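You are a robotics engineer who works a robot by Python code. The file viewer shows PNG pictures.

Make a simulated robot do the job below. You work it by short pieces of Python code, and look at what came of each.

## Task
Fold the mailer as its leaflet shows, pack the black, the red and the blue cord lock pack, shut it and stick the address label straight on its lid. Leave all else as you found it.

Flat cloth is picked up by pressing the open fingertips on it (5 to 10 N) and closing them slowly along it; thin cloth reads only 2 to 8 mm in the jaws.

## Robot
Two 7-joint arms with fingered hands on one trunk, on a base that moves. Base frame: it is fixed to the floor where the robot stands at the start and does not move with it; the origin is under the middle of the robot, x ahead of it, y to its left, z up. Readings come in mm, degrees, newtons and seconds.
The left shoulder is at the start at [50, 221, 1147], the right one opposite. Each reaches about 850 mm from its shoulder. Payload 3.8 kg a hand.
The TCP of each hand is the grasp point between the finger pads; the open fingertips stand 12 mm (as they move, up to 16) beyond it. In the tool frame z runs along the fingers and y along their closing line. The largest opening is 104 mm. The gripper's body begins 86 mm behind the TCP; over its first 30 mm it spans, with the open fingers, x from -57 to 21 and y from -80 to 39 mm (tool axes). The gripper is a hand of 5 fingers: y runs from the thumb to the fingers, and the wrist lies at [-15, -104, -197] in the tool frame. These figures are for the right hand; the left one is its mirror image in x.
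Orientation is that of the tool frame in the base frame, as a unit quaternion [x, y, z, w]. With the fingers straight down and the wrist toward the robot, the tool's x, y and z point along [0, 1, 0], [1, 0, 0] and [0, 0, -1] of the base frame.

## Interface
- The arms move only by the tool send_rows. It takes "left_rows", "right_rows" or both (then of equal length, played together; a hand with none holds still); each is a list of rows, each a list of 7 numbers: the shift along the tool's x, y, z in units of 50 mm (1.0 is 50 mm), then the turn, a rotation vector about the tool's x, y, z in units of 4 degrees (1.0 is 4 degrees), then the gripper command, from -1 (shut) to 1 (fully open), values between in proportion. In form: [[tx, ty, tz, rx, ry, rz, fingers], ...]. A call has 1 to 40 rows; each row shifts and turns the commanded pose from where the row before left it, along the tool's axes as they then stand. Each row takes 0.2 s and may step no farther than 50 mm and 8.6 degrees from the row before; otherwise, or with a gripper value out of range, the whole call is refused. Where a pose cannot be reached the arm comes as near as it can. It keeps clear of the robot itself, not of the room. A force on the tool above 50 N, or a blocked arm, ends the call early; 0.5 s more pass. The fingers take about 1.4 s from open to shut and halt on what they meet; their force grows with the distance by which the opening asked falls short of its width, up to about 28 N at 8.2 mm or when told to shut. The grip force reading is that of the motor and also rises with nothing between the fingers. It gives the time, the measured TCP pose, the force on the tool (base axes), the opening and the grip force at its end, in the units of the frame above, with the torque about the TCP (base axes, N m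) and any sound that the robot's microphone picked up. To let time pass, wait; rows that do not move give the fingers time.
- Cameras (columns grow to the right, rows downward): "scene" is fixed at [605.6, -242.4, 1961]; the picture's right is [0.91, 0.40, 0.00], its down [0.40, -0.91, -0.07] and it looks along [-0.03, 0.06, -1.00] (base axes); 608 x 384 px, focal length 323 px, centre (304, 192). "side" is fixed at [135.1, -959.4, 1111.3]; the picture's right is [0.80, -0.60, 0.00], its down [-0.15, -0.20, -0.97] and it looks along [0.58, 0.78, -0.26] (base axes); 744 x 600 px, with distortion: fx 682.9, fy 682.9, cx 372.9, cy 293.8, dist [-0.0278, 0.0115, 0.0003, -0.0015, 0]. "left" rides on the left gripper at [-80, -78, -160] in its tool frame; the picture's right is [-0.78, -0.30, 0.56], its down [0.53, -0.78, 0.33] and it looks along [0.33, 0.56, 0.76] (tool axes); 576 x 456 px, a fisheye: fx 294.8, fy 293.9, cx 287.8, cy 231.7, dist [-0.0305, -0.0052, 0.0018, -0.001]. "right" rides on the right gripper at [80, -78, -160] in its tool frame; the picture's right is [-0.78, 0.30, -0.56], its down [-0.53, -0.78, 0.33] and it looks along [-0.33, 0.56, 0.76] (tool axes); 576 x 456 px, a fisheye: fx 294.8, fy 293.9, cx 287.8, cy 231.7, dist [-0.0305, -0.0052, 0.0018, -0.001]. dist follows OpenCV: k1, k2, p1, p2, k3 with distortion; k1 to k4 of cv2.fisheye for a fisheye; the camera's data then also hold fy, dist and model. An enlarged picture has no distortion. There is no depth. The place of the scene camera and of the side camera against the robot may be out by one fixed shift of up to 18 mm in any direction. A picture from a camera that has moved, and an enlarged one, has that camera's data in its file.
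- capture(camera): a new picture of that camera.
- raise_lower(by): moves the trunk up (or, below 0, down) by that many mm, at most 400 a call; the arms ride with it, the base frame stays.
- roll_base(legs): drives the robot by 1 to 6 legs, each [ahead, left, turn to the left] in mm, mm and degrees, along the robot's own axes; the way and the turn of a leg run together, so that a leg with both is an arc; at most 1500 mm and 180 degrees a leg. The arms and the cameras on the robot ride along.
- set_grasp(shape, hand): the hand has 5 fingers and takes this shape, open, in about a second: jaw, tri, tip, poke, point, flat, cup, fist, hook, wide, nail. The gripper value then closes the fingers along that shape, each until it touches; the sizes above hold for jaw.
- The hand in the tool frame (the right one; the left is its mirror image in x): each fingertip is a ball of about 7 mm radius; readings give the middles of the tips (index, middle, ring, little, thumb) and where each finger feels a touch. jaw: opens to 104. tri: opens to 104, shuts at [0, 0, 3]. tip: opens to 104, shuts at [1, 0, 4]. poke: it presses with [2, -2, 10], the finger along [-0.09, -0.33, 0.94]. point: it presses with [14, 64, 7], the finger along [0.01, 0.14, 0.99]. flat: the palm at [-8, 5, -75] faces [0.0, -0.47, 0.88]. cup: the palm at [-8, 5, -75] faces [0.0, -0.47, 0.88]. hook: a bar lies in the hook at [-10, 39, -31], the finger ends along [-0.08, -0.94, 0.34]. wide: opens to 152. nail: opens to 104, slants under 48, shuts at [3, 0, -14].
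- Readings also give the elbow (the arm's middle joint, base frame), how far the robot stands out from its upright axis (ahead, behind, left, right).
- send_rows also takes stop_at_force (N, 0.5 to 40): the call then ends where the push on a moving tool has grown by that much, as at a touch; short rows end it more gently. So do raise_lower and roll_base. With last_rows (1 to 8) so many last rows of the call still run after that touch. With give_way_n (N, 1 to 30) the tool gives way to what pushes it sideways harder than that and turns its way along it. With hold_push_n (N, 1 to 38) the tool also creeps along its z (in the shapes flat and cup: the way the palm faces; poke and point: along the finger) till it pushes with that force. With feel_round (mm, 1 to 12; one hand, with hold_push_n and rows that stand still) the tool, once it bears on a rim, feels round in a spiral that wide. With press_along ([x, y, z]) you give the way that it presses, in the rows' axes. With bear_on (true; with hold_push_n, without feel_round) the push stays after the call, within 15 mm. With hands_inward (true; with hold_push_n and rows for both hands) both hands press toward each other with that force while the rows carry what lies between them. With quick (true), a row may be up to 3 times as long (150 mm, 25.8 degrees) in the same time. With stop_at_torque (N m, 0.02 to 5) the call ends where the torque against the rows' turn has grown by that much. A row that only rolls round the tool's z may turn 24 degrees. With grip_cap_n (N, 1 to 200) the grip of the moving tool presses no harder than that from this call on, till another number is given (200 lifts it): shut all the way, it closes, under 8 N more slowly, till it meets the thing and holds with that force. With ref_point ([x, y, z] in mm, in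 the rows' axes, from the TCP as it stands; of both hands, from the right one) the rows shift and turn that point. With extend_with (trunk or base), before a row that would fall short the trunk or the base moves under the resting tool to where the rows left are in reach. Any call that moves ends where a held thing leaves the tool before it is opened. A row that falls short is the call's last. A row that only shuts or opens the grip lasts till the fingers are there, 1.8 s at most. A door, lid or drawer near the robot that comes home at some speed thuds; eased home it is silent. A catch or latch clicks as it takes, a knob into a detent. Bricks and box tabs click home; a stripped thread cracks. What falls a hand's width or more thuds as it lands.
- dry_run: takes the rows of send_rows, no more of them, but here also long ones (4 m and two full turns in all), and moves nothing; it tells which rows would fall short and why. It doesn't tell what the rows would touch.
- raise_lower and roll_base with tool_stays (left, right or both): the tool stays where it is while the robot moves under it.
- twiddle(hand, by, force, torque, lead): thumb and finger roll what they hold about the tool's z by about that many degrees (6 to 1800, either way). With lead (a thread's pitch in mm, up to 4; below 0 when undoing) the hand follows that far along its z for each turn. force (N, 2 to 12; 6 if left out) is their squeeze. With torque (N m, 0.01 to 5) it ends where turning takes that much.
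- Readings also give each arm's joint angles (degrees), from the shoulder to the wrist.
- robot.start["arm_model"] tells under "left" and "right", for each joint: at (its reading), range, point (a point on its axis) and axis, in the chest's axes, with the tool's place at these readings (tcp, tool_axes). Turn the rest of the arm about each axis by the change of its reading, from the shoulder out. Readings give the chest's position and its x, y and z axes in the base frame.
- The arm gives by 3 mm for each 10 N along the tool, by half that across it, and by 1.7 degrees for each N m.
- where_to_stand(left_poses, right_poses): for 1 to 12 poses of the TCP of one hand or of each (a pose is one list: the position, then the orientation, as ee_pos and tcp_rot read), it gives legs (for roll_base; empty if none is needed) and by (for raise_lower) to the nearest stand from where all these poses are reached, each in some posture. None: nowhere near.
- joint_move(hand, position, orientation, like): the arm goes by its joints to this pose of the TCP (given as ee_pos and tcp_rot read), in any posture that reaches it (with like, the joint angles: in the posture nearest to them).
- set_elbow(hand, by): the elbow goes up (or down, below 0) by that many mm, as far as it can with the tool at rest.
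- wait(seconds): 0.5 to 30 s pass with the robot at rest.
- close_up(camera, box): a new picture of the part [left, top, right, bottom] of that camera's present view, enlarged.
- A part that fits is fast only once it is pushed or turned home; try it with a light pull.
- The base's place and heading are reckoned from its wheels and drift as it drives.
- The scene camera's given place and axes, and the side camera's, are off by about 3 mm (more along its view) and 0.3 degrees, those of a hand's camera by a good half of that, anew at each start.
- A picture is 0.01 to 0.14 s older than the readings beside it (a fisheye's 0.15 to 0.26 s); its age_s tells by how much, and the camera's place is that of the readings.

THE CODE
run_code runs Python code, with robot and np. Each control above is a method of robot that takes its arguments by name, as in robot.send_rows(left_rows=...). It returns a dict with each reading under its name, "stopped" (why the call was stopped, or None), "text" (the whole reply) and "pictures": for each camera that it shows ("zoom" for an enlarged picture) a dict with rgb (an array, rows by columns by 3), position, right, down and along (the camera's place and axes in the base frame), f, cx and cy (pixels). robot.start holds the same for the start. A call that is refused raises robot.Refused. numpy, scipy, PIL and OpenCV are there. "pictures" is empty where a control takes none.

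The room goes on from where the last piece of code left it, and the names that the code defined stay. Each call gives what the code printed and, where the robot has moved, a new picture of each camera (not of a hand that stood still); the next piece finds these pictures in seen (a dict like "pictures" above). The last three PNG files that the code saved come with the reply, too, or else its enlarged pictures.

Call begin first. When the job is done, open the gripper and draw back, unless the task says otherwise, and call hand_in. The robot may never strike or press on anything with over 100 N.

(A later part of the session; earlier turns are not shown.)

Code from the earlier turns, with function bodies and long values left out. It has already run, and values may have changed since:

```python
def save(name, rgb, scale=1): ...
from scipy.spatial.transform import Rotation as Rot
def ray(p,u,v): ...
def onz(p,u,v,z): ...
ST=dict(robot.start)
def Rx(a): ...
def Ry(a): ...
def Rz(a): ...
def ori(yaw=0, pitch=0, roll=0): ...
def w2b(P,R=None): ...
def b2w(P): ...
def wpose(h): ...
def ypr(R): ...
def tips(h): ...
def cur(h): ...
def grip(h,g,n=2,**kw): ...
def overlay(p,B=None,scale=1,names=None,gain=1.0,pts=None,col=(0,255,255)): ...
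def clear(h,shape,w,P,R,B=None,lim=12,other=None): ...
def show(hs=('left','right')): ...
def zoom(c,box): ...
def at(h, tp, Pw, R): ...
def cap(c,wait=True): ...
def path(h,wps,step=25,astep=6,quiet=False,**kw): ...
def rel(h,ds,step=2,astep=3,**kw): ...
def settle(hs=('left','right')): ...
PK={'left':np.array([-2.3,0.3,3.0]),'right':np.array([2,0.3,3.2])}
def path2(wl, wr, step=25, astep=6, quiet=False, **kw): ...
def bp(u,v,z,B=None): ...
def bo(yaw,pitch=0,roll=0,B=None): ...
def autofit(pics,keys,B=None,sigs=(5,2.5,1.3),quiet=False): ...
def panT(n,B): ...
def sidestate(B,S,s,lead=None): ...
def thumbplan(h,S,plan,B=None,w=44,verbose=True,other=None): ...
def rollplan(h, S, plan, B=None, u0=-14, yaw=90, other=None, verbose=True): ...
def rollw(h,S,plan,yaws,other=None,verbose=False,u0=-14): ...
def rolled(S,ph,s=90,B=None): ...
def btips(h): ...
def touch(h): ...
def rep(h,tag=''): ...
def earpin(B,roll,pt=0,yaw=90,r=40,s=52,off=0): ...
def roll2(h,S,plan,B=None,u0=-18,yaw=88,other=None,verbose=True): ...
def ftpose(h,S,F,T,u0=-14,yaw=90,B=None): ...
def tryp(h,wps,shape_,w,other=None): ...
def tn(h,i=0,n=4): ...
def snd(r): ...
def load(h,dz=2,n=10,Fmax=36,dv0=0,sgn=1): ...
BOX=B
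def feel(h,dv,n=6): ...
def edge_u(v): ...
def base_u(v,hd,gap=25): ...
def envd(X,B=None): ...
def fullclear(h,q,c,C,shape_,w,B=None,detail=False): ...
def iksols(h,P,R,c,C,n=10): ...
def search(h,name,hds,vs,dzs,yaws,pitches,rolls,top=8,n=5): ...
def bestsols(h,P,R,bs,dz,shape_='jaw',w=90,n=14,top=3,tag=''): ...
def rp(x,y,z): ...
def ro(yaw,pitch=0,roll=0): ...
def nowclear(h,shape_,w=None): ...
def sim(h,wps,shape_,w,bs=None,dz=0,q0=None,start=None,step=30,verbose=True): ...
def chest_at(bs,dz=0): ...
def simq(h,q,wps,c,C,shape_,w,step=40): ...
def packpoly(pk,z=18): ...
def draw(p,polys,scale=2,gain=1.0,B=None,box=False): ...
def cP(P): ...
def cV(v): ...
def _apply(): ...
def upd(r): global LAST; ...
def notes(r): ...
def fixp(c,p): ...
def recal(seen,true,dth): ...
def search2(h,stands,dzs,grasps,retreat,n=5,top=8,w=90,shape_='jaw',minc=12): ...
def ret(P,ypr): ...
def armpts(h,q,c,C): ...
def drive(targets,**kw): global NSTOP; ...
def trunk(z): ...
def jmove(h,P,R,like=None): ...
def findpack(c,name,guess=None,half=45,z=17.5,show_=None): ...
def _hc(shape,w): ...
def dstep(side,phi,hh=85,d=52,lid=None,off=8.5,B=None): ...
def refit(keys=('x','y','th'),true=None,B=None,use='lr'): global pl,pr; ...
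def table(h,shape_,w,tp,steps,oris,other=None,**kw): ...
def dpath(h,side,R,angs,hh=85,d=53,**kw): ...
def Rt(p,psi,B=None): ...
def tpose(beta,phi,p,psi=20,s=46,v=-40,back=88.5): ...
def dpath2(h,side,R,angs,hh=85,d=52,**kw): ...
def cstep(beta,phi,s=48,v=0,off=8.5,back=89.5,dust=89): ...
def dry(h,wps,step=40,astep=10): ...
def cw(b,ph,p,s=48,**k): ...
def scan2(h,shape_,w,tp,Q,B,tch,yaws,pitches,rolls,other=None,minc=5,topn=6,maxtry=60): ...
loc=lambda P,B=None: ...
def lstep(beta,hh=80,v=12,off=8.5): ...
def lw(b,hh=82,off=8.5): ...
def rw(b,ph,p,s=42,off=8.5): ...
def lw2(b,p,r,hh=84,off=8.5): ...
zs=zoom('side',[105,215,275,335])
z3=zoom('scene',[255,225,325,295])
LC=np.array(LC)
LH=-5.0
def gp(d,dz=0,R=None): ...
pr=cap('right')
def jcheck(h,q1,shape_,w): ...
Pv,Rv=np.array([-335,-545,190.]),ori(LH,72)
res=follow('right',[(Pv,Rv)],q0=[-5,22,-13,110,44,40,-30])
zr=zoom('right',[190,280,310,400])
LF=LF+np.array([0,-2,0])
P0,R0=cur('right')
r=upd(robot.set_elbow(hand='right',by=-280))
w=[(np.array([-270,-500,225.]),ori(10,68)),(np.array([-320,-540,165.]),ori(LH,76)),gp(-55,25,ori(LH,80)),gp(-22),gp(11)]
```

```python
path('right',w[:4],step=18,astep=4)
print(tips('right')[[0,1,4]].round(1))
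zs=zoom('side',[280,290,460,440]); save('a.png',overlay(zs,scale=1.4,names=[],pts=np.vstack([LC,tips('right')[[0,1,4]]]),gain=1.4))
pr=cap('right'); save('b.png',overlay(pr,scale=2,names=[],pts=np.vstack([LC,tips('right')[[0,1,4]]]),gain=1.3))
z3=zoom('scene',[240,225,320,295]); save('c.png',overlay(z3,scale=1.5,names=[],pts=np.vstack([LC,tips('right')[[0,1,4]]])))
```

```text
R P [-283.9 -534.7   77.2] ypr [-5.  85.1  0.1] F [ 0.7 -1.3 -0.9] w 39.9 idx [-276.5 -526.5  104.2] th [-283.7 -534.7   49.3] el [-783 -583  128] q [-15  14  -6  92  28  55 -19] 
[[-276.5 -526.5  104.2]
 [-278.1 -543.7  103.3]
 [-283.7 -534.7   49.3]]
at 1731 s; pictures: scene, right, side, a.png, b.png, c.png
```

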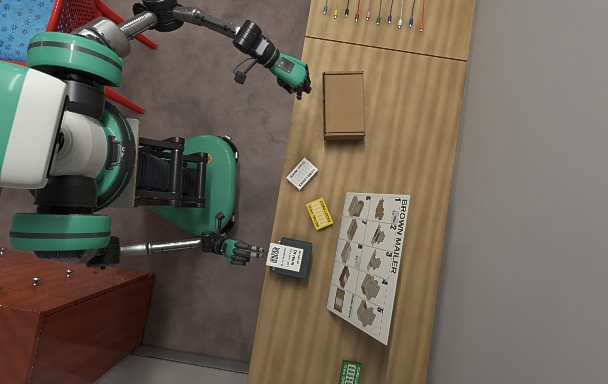

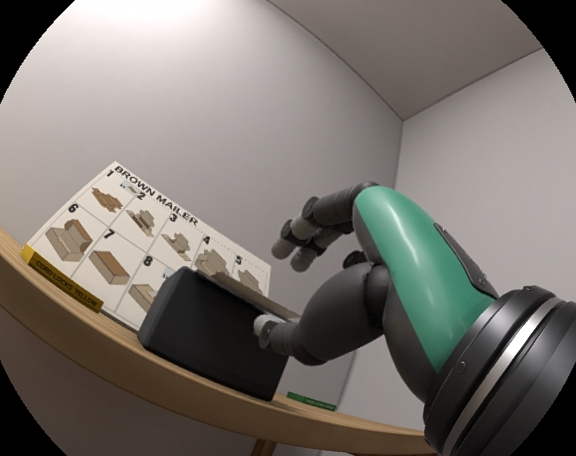

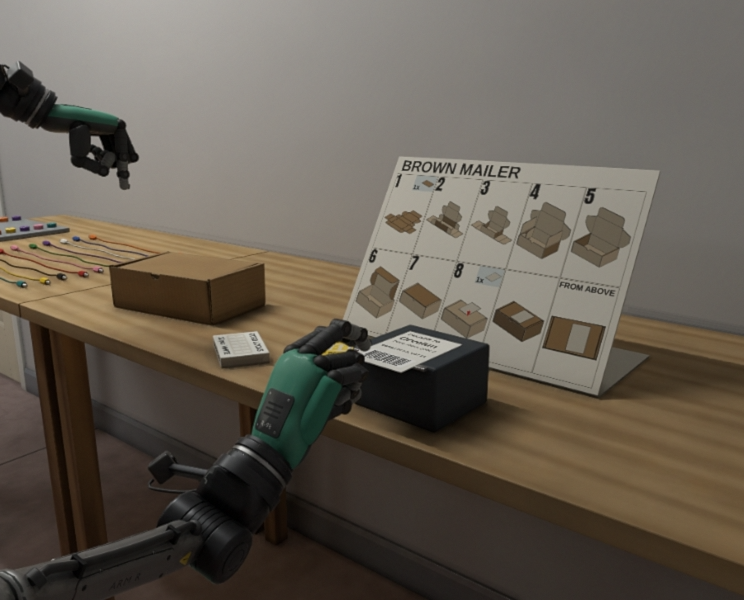

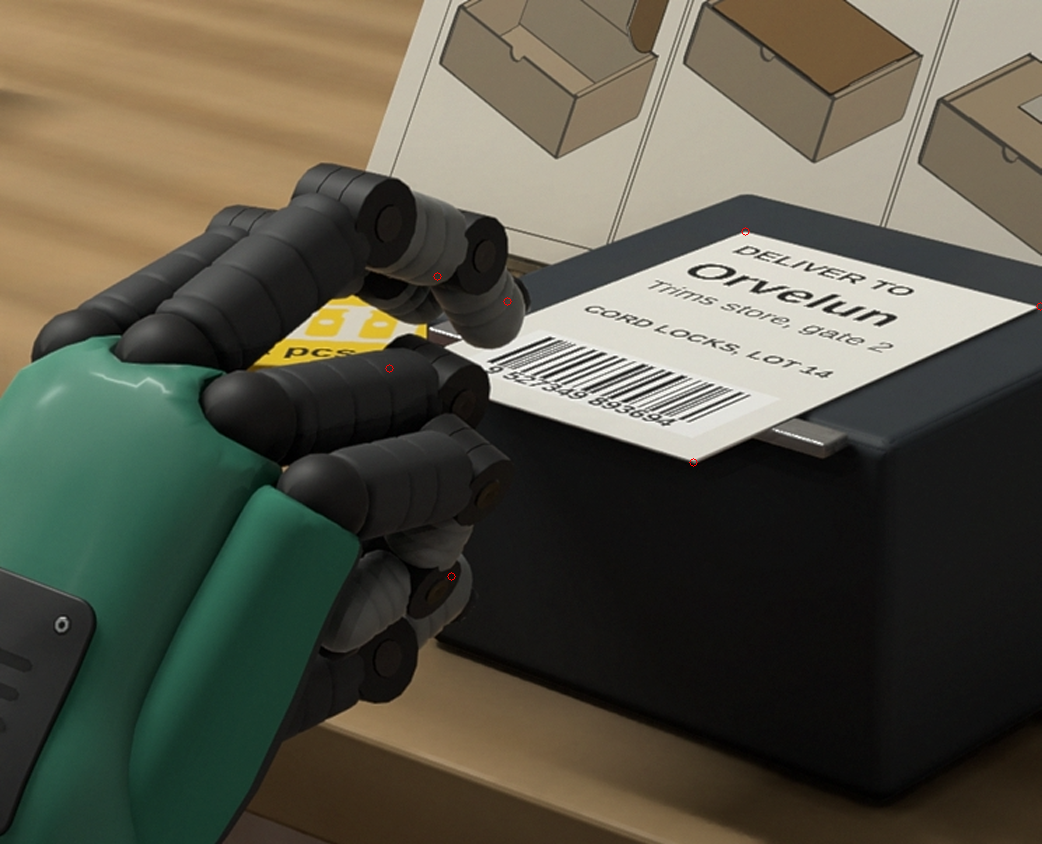

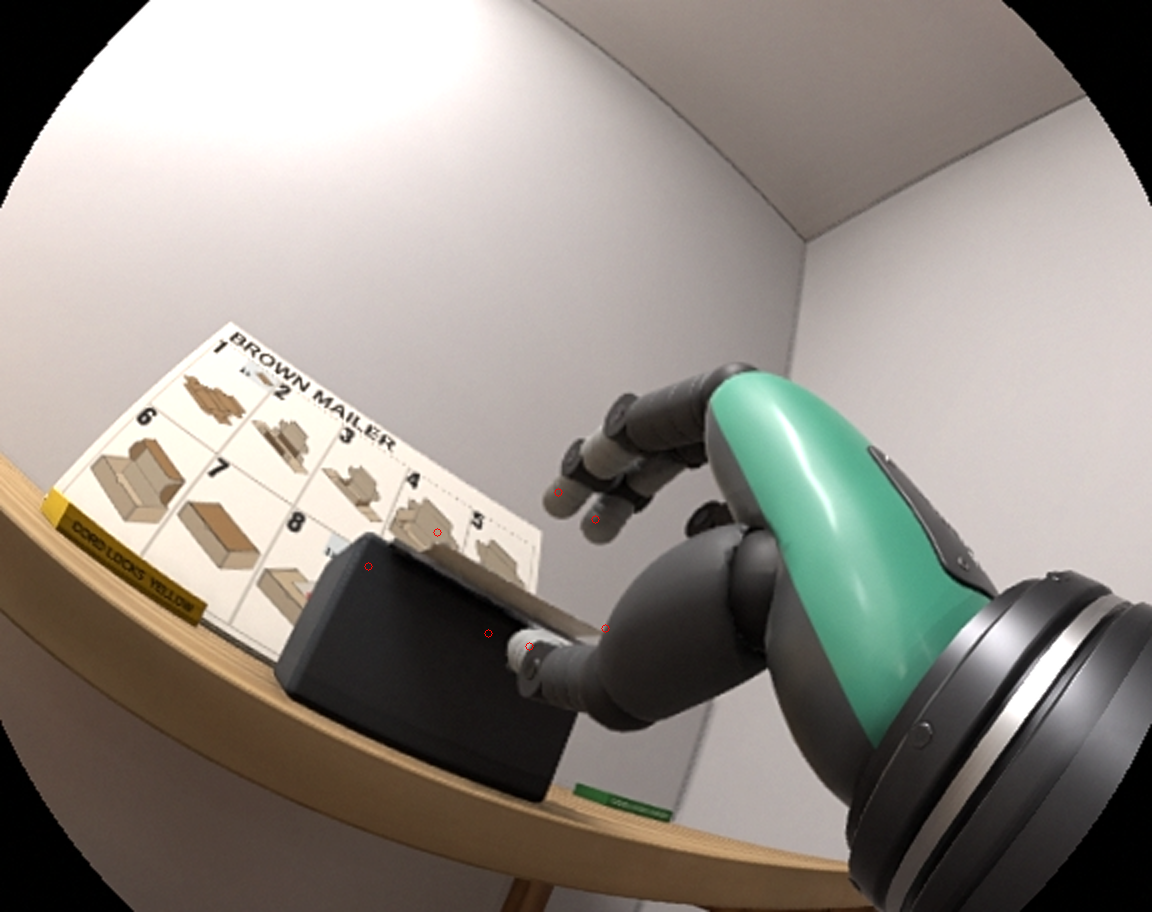

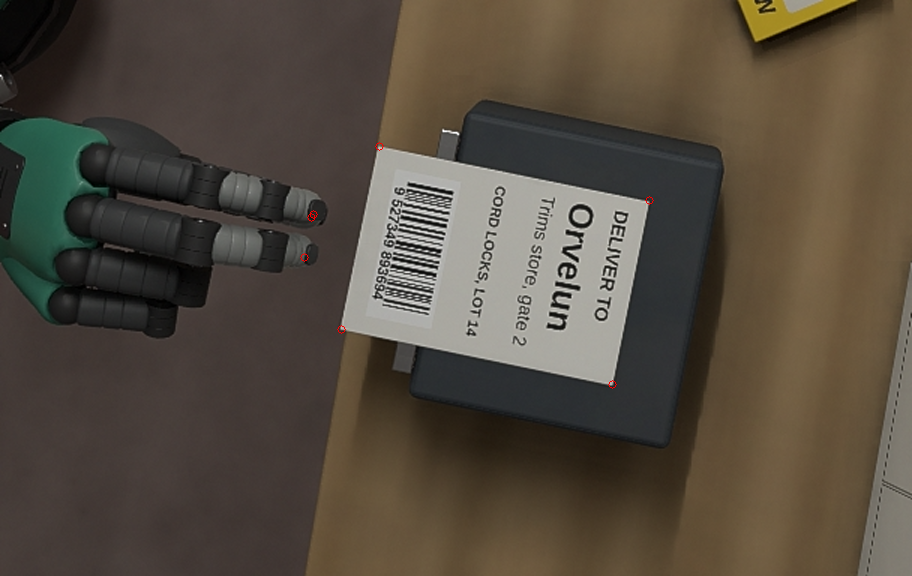

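```python
grip('right',22/52-1,n=2)
path('right',[gp(10,-1.5)],step=4,stop_at_force=3)
print(tips('right')[[0,1,4]].round(1))
grip('right',-1,n=4,grip_cap_n=14)
rep('right'); print(tips('right')[[0,1,4]].round(1))
zs=zoom('side',[300,290,480,440]); save('a.png',overlay(zs,scale=1.4,names=[],pts=LC,gain=1.4))
z3=zoom('scene',[240,225,320,295]); save('c.png',overlay(z3,scale=1.5,names=[],pts=LC))
```

```text
R P [-252.3 -538.    74.4] ypr [-5.1 85.2  0.2] F [ 0.3 -0.1  0. ] w 22.0 idx [-245.7 -528.9   92.9] th [-250.8 -538.1   54.6] el [-758 -584  123] q [ -9  14  -7  87  28  54 -18] 
[[-245.7 -528.9   92.9]
 [-247.9 -547.8   91.7]
 [-250.8 -538.1   54.6]]
 [ 1.7 -0.3  2.2] [[-253.2, -509.2, 80.9], [-259.0, -526.0, 80.0], [-258.6, -516.9, 70.6]] w 0.1 gf 13.5 [True, True, False, False, True]
[[-246.1 -529.6   80.9]
 [-249.7 -547.1   80. ]
 [-250.4 -538.    70.6]]
at 1737 s; pictures: scene, right, side, a.png, c.png
```

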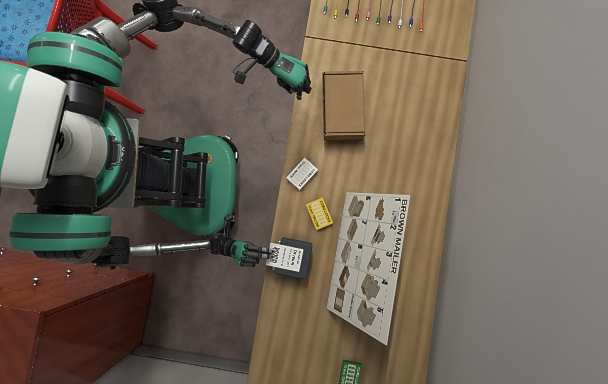

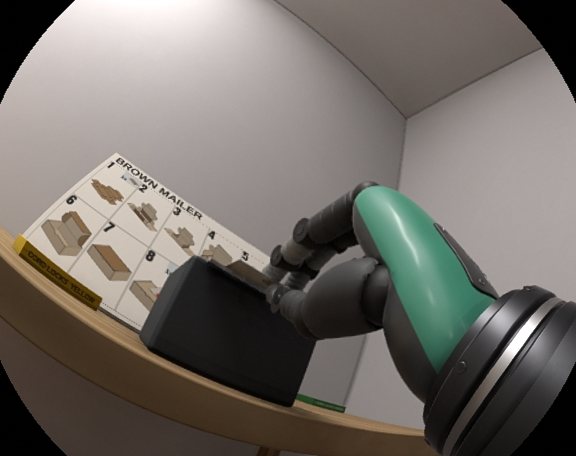

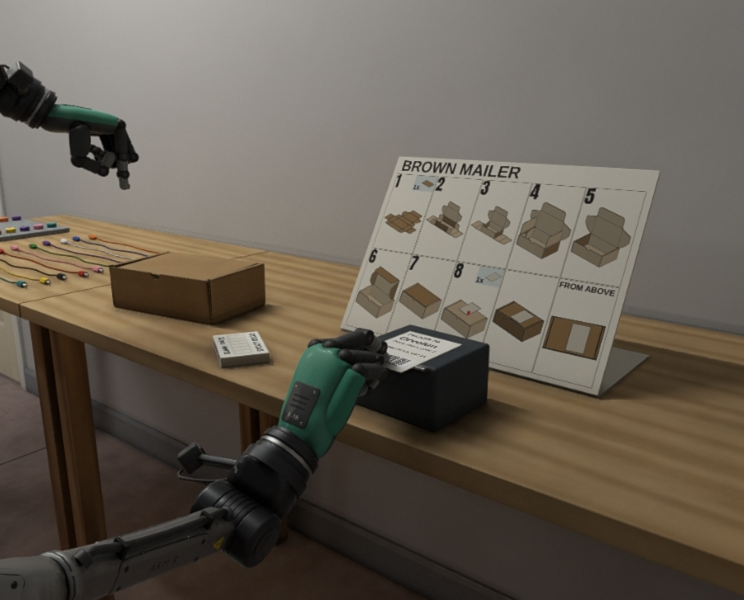

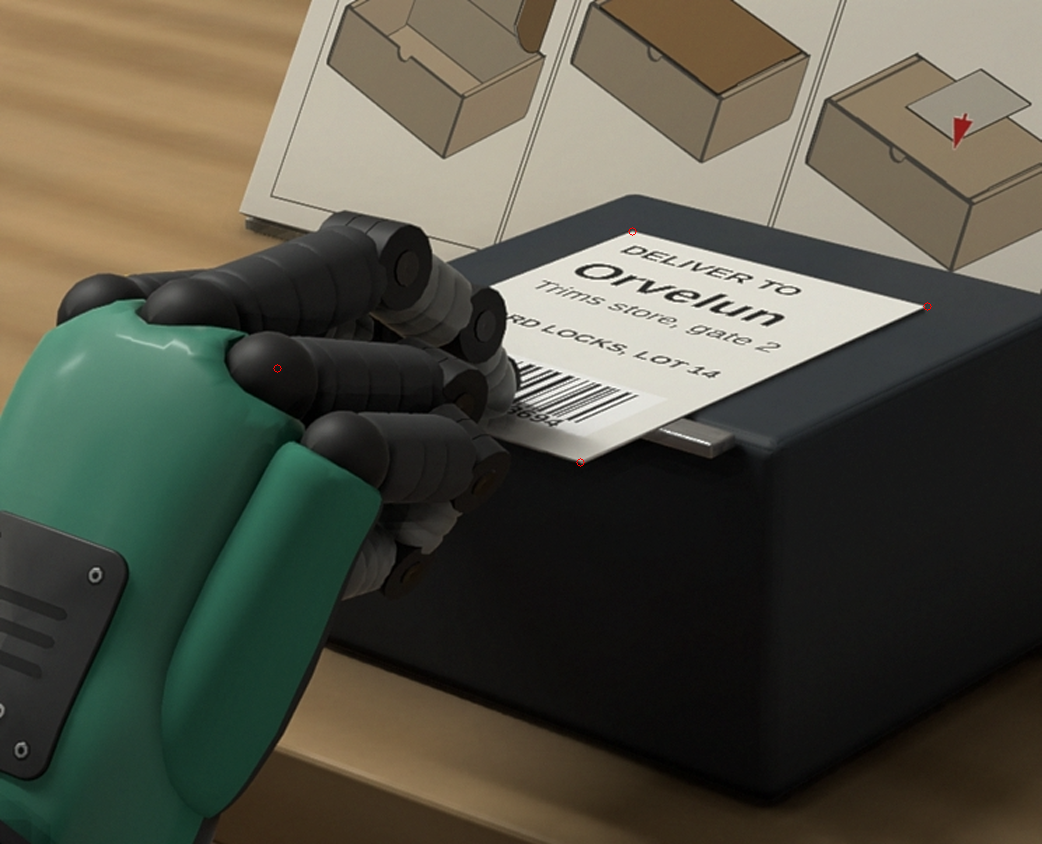

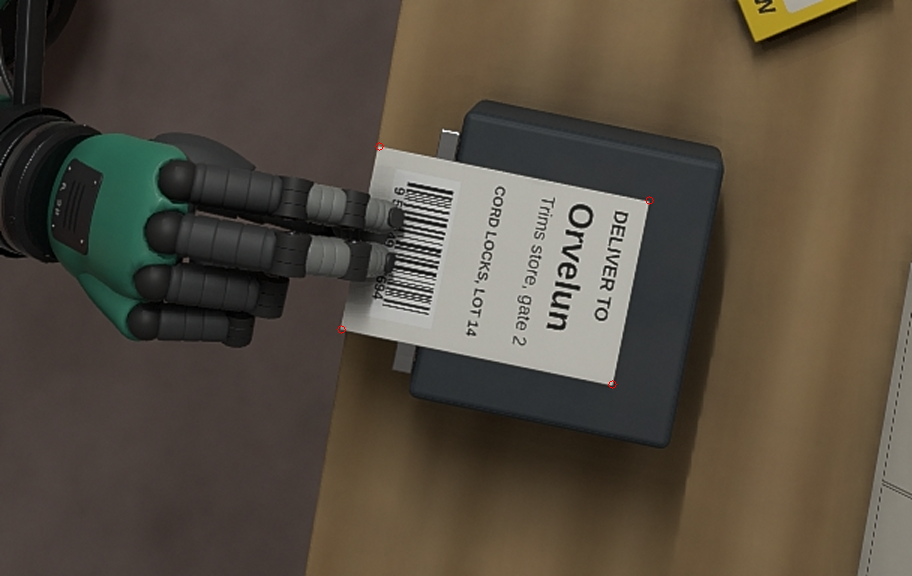

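```python
path('right',[gp(9,10,ori(LH,81))],step=1.5,astep=1,stop_at_force=8)
rep('right'); print(tips('right')[[0,1,4]].round(1))
zs=zoom('side',[300,290,480,440]); save('a.png',overlay(zs,scale=1.4,names=[],pts=LC,gain=1.4))
z3=zoom('scene',[240,225,320,295]); save('c.png',overlay(z3,scale=1.5,names=[],pts=LC))
```

```text
R P [-253.4 -536.4   86.1] ypr [-5.  81.3 -0.1] F [-0.6  0.6 -0.1] w 0.1 idx [-247.6 -528.4   90.6] th [-252.1 -536.4   81.7] el [-769 -581  128] q [-12  13  -5  94  30  46 -21] {'touch': [[7.7, 0.3, 4.1], [-9.3, -0.1, 3.0], None, None, [-0.1, 0.2, 1.3]]}
 [ 0.7  0.1 -0.8] [[-254.6, -507.8, 90.5], [-259.6, -525.0, 90.7], [-260.1, -515.2, 81.6]] w 0.1 gf 14.3 [True, True, False, False, True]
[[-247.7 -528.4   90.5]
 [-250.4 -546.2   90.7]
 [-252.1 -536.5   81.6]]
at 1739 s; pictures: scene, right, side, a.png, c.png
```

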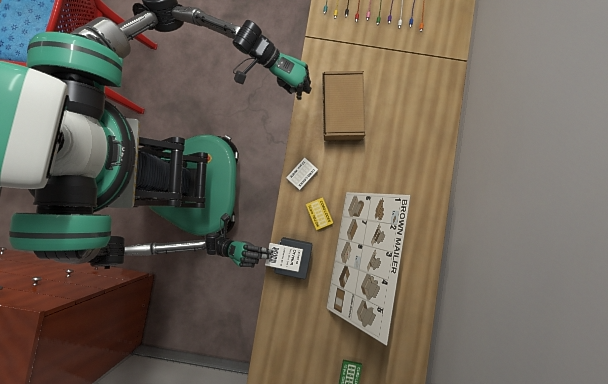

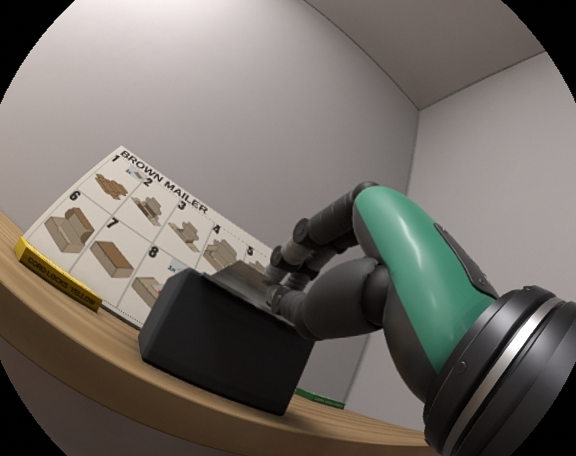

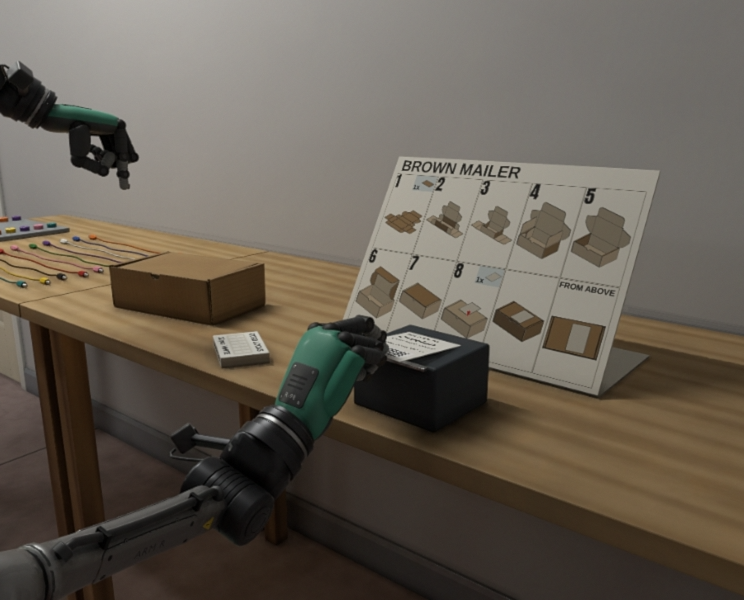

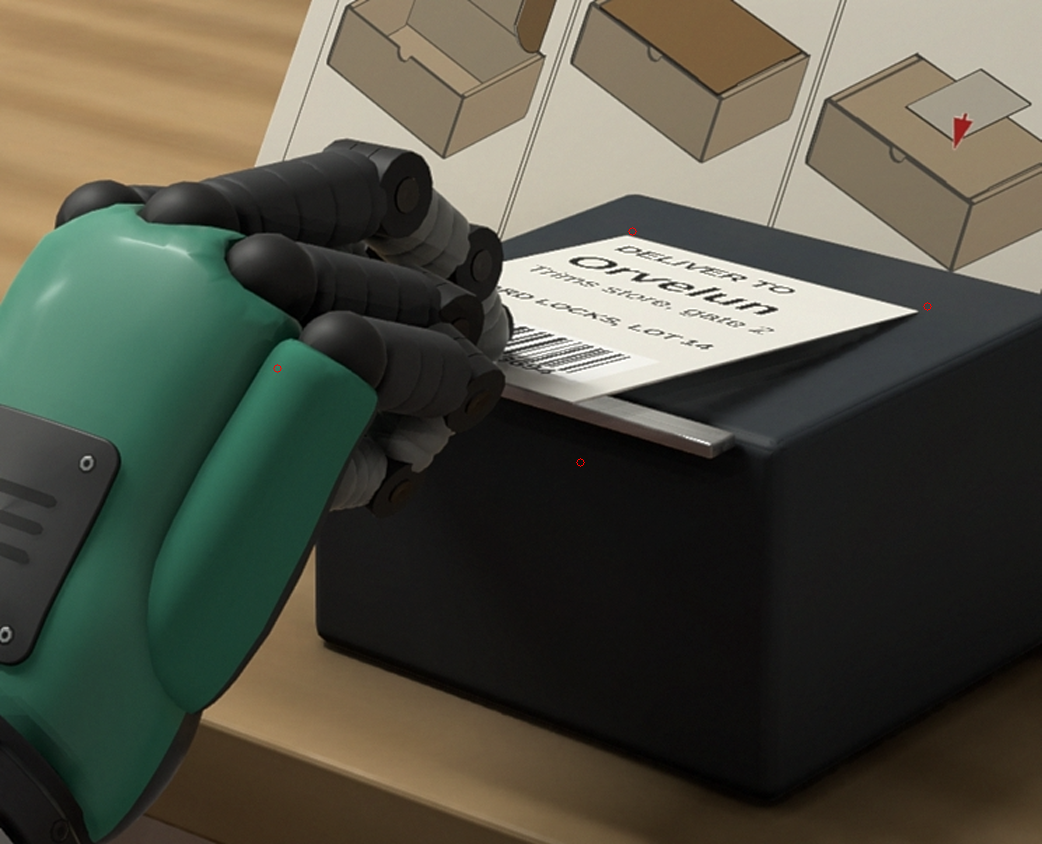

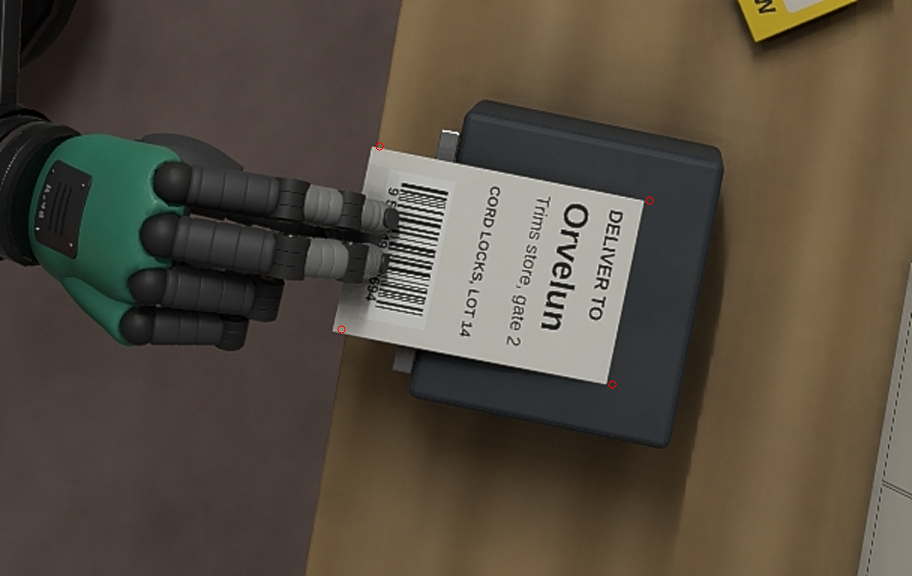

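```python
path('right',[gp(6,35,ori(LH,84)),gp(2,70,ori(LH,86))],step=4,astep=1.5)
rep('right'); print(ST['right_fingertips'])
zs=zoom('side',[290,250,470,400]); save('a.png',overlay(zs,scale=1.4,names=[],gain=1.4))
z3=zoom('scene',[240,225,320,295]); save('c.png',overlay(z3,scale=1.5,names=[]))
pr=cap('right'); zr=zoom('right',[150,200,350,400]); save('b.png',overlay(zr,scale=1.5,names=[],gain=1.3))
```

```text
R P [-259.4 -535.8  145.1] ypr [-5.  85.9  0.1] F [-0.  -0.4 -0.2] w 0.1 idx [-254.7 -527.4  148.4] th [-257.8 -535.8  140.8] el [-779 -586  132] q [-15  14  -4 104  31  44 -23] {'touch': [[8.5, 0.7, 3.1], [-8.6, 1.0, 2.7], None, None, [0.0, -0.5, 1.3]]}
 [ 0.1 -0.6  0. ] [[-261.6, -505.7, 148.3], [-265.9, -523.4, 149.8], [-265.7, -513.7, 140.6]] w 0.1 gf 14.1 [True, True, False, False, True]
[[8.8, 3.6, 3.7], [-9.4, 5.2, 3.1], [-25.1, -3.6, -65.5], [-36.6, -5.7, -70.3], [0.1, -4.2, 1.9]]
at 1744 s; pictures: scene, right, side, a.png, c.png, b.png
```

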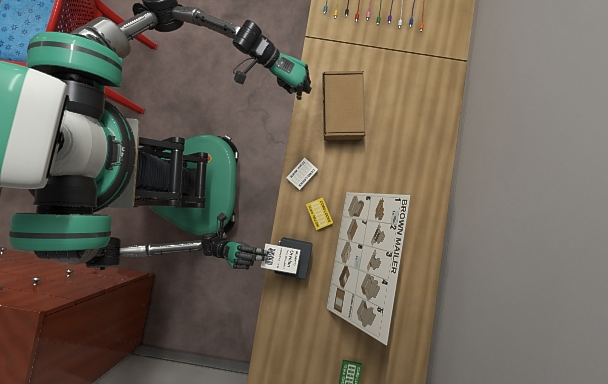

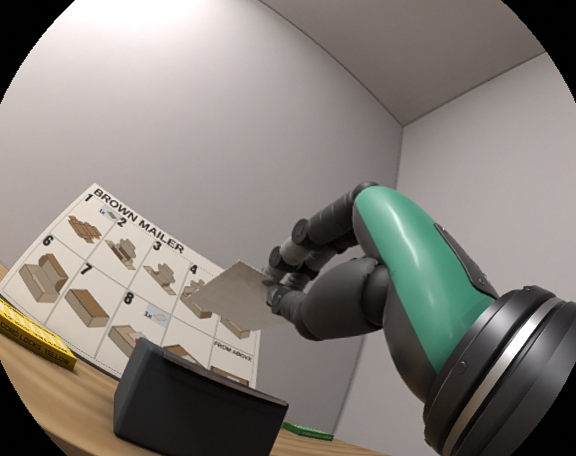

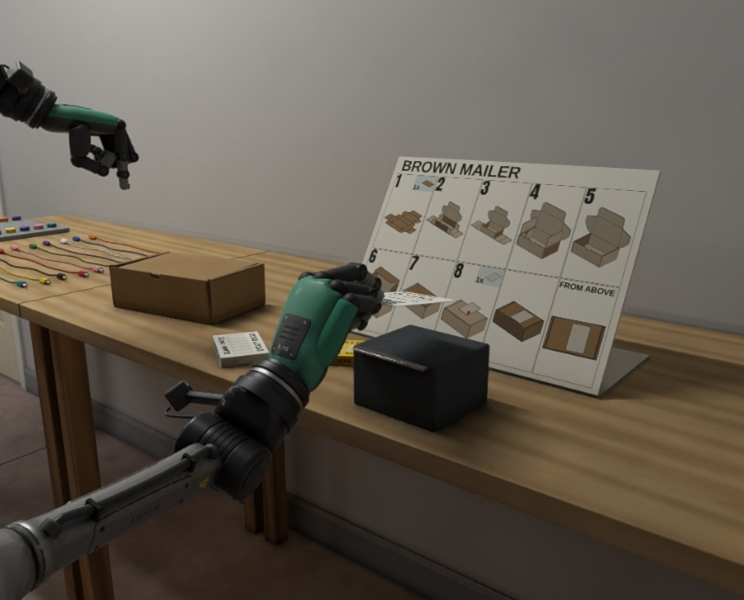

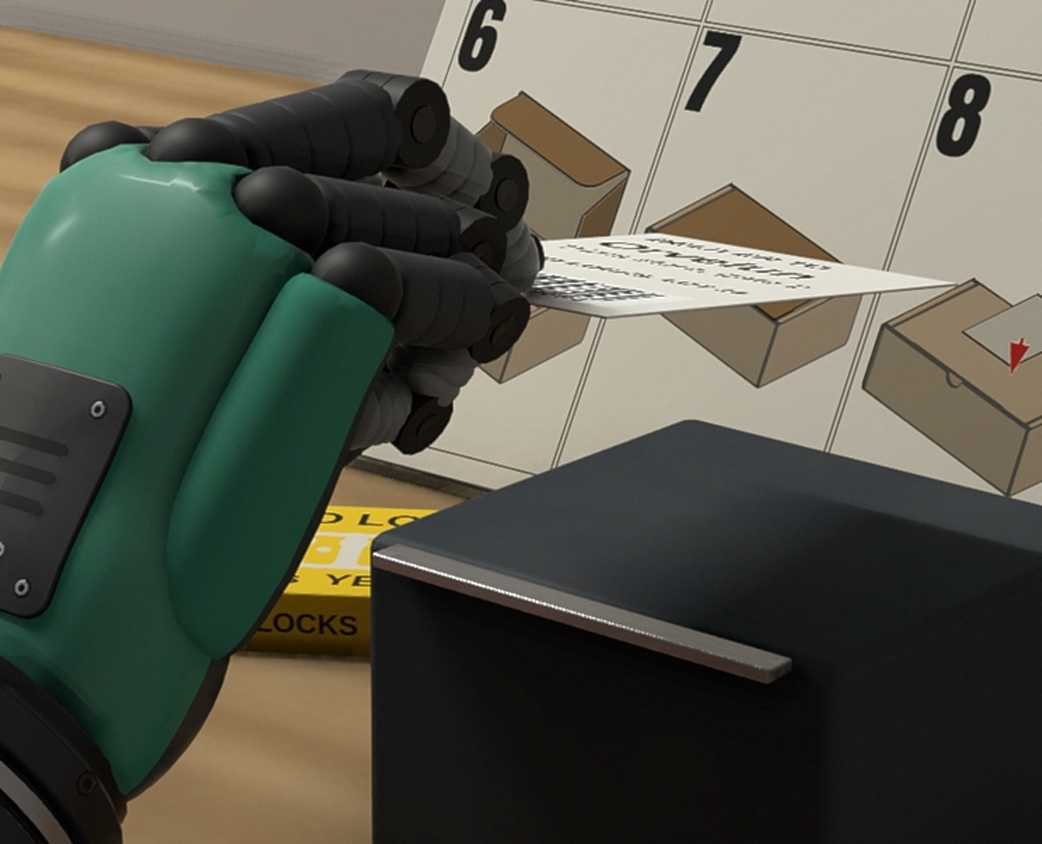

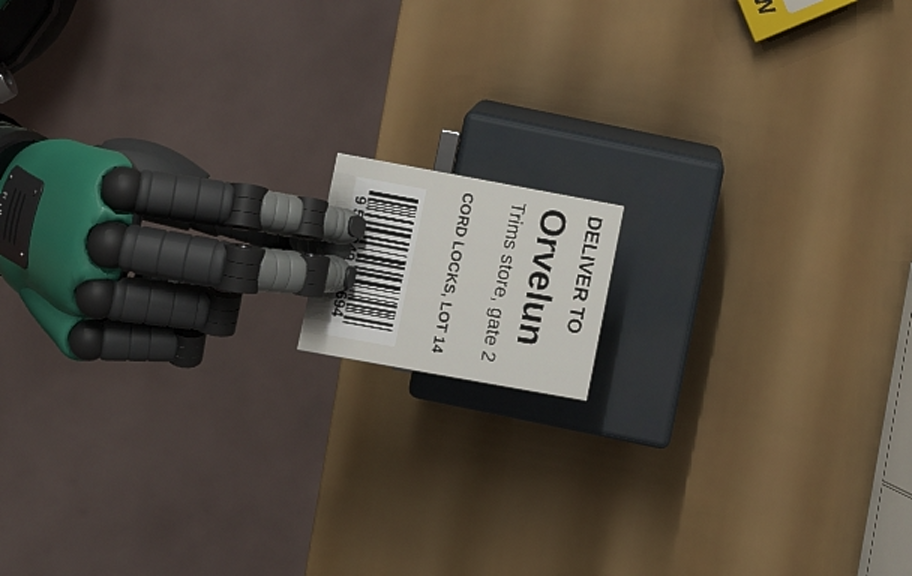

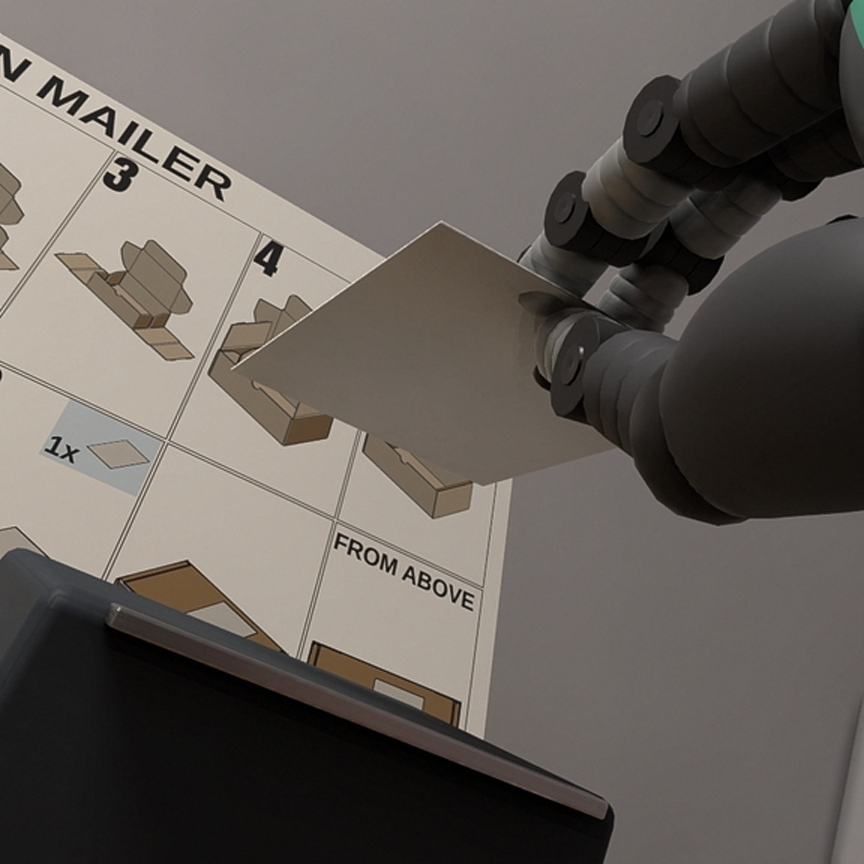

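```python
from scipy.optimize import least_squares
LM=np.array([[56.5,38,0],[56.5,-38,0],[-56.5,-38,0],[-56.5,38,0.]])
def fitlabel(obs,x0):
    def T(x): return Rot.from_euler('ZYX',x[3:],degrees=True).as_matrix(),x[:3]
    def f(x):
        R,t=T(x); X=LM@R.T+t; r=[]
        for p,s,pts in obs:
            for i,uv in pts.items():
                o,d=ray(p,(uv[0]+0.5)/s-0.5,(uv[1]+0.5)/s-0.5); v=w2b(X[i])-o; r+=list(v-d*(v@d))
        return r
    r=least_squares(f,x0); print('label',r.x.round(1),'rms',np.sqrt(np.mean(r.fun**2)).round(2)); return T(r.x)
RL,tL=fitlabel([(zs,1.4,{0:(658,233),1:(957,284),2:(603,316)}),(z3,1.5,{0:(624,205),1:(587,401),2:(297,349),3:(337,153)})],[-210,-540,140,-5,8,0])
RL2,tL2=fitlabel([(zr,1.5,{0:(233,370),1:(483,485),3:(442,222)}),(z3,1.5,{0:(624,205),1:(587,401),2:(297,349),3:(337,153)})],[-210,-540,140,-5,8,0])
P,R=wpose('right'); LinT=(R.T@RL,R.T@(tL-P)); print(LinT[1].round(1),((LM@RL.T+tL-P)@R).round(1))
zr0=zr
```

```text
label [-212.9 -539.3  136.3   -5.1    8.8   -1.9] rms 0.24
label [-213.4 -540.5  134.6   -5.     8.3   -1.6] rms 0.73
[ 0.3 -5.1 47.1] [[ 38.1 -11.  103.5]
 [-37.9  -8.3 103.4]
 [-37.4   0.7  -9.2]
 [ 38.5  -2.   -9.1]]
at 1744 s; pictures: none, as the robot has not moved
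```

```python
rel('right',[0,0,25],step=8,quiet=True)
drive([(-771,-200,None),(-645,55,None)])
show(); rep('right')
def lab(tilt,dz=0,uf=57.0,vc=-20,dth=0,roll=0,zl=77.3):
    # tool pose that puts the middle of the label's far edge at (uf,vc,zl+dz)
    RLw=Rz(BOX['th']+dth)@Ry(tilt)@Rx(roll); t=bp(uf,vc,zl+dz)-RLw@np.array([56.5,0,0])
    R=RLw@LinT[0].T; return t-R@LinT[1],R
for tl in(14,17,20,23,26):
    P,R=lab(tl); print(tl,ypr(R).round(1),clear('right','tri',1,P,R,lim=15),clear('right','tri',10,P,R,lim=15))
sim('right',[lab(12,70),lab(22,30),lab(22)],'tri',1); dry('right',[lab(12,70),lab(22,30),lab(22)])
```

```text
(array([-642.6,   63.3]), 4.6, array([-646.,   65.,  410.]))
L P [-77.  316.3 233.4] ypr [-18.   17.7  -8.2] F [-0.2 -0.   0.4] w 0.0 idx [-77.8 314.  230.1] th [-92.  320.9 273. ] el [-503  519  269] q [ 43  52 -27 106  60 -58  14] 
R P [-134.4 -174.3  169.8] ypr [-5.  86.1  0.1] F [0.1 0.3 0. ] w 0.1 idx [-130.5 -166.7  174.3] th [-132.8 -174.3  165.5] el [-660 -226  131] q [-16  13  -2 108  32  40 -24] {'touch': [[7.7, 0.1, 3.0], [-9.4, 1.3, 3.6], None, None, [0.3, 0.3, 3.0]]}
 [ 1.   0.4 -0.3] [[-91.9, -164.7, 174.6], [-95.3, -181.1, 175.4], [-95.7, -171.3, 165.5]] w 0.1 gf 13.9 [True, True, False, False, True]
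14 [ 7.  80.6  2. ] {'front': ('t', 1), 'lid': ('t', 5), 'tuck': ('t', 5), 'table': ('link', -3)} {'front': ('t', -2), 'lid': ('t', 2), 'tuck': ('t', 2), 'table': ('link', -3)}
17 [ 6.9 77.6  2. ] {'front': ('t', 7), 'lid': ('t', 11), 'tuck': ('t', 11), 'table': ('link', 13)} {'front': ('t', 5), 'lid': ('t', 8), 'tuck': ('t', 8), 'table': ('link', 13)}
20 [ 6.8 74.6  2. ] {'front': ('t', 14)} {'front': ('t', 12), 'lid': ('t', 15), 'tuck': ('t', 15)}
23 [ 6.7 71.6  2. ] {} {}
26 [ 6.6 68.6  1.9] {} {}
[-101.  -18.  170.] (58.9, 'box:t') err 0.0 mg 36 [ -2  15 -23 103  46  37 -40] el [-594. -215.  120.]
[-95. -18. 147.] (46.7, 'box:t') err 0.0 mg 35 [ -4  12 -21 106  58  27 -52] el [-606. -204.  118.]
[-95. -18. 117.] (17.9, 'box:t') err 0.0 mg 39 [ -2  16 -25 101  57  33 -48] el [-595. -220.  121.]
6 every row is in reach
right fingertips at the last pose, as now bent (base frame): [[532.0, 127.0, 902.0], [539.0, 111.0, 902.0], [482.0, 71.0, 912.0], [481.0, 57.0, 912.0], [531.0, 118.0, 892.0]]
at 1750 s; pictures: scene, right, left, side
```

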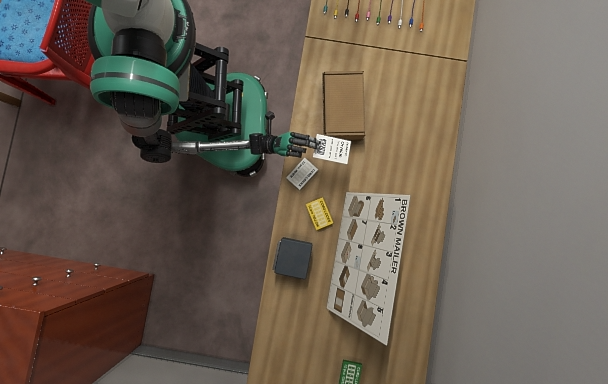

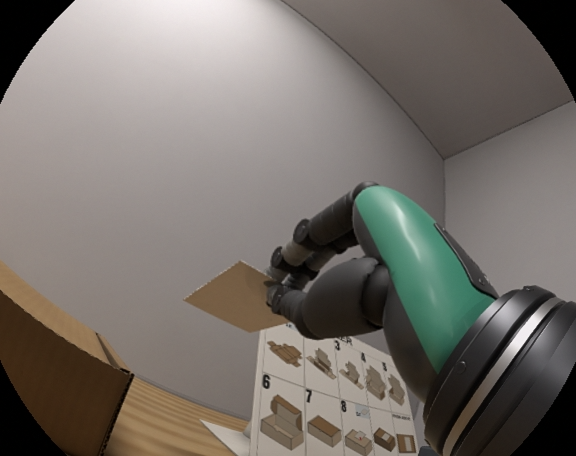

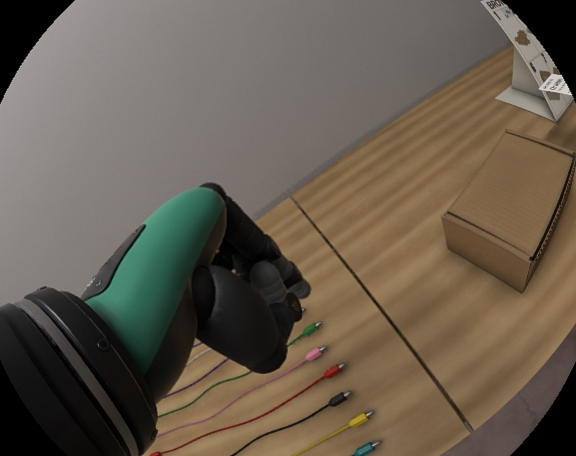

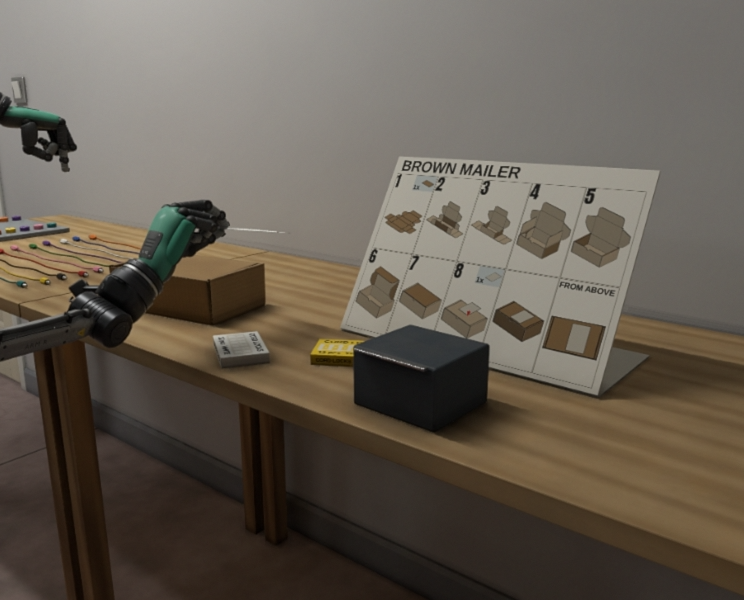

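```python
Rl=bo(-45,15,-8)
wl=[(at('left',PK['left'],bp(10,140,230),Rl),Rl),(at('left',PK['left'],bp(20,90,210),Rl),Rl)]
wr=[lab(12,70),lab(20,15)]
print(clear('left','poke',0,*wl[-1],lim=30,other=('right','tri',1,*wr[-1])))
path2(wl,wr,step=15,astep=3)
pl=cap('left'); pr=cap('right',False)
bl=autofit([pl],['x','y','th'],BOX)
P,R=wpose('right'); Lw=LM@(R@LinT[0]).T+P+R@LinT[1]
z3=zoom('scene',[305,62,385,148]); save('a.png',overlay(z3,scale=2.5,names=[],pts=Lw))
zs=zoom('side',[105,195,275,335]); save('b.png',overlay(zs,scale=1.5,names=[],pts=Lw,gain=1.5))
save('c.png',overlay(pl,bl,scale=2,names=['lid'],pts=Lw,gain=1.3))
```

```text
{}
L P [-51.   99.9 210. ] ypr [-37.8  14.8  -7.9] F [ 0.8 -0.6  0.2] w 0.0 idx [-52.6  98.1 206.7] th [-61.9 108.1 250.4] el [-397  401  257] q [ 58  23 -44  90  56 -62   6] 
R P [-96.7 -18.2 127.4] ypr [ 7.1 74.6  2.1] F [ 0.3 -0.1 -0.2] w 0.1 idx [-91.7  -8.7 131.7] th [-96.1 -17.8 122.9] el [-606 -203  115] q [ -4  11 -21 101  46  30 -41] {'touch': [[8.6, 1.1, 2.5], [-7.6, 0.7, 3.0], None, None, [-0.8, -0.2, 3.0]]}
{'x': -56.8, 'y': 6.0, 'th': 6.1}
at 1755 s; pictures: scene, right, left, side, a.png, b.png, c.png
```

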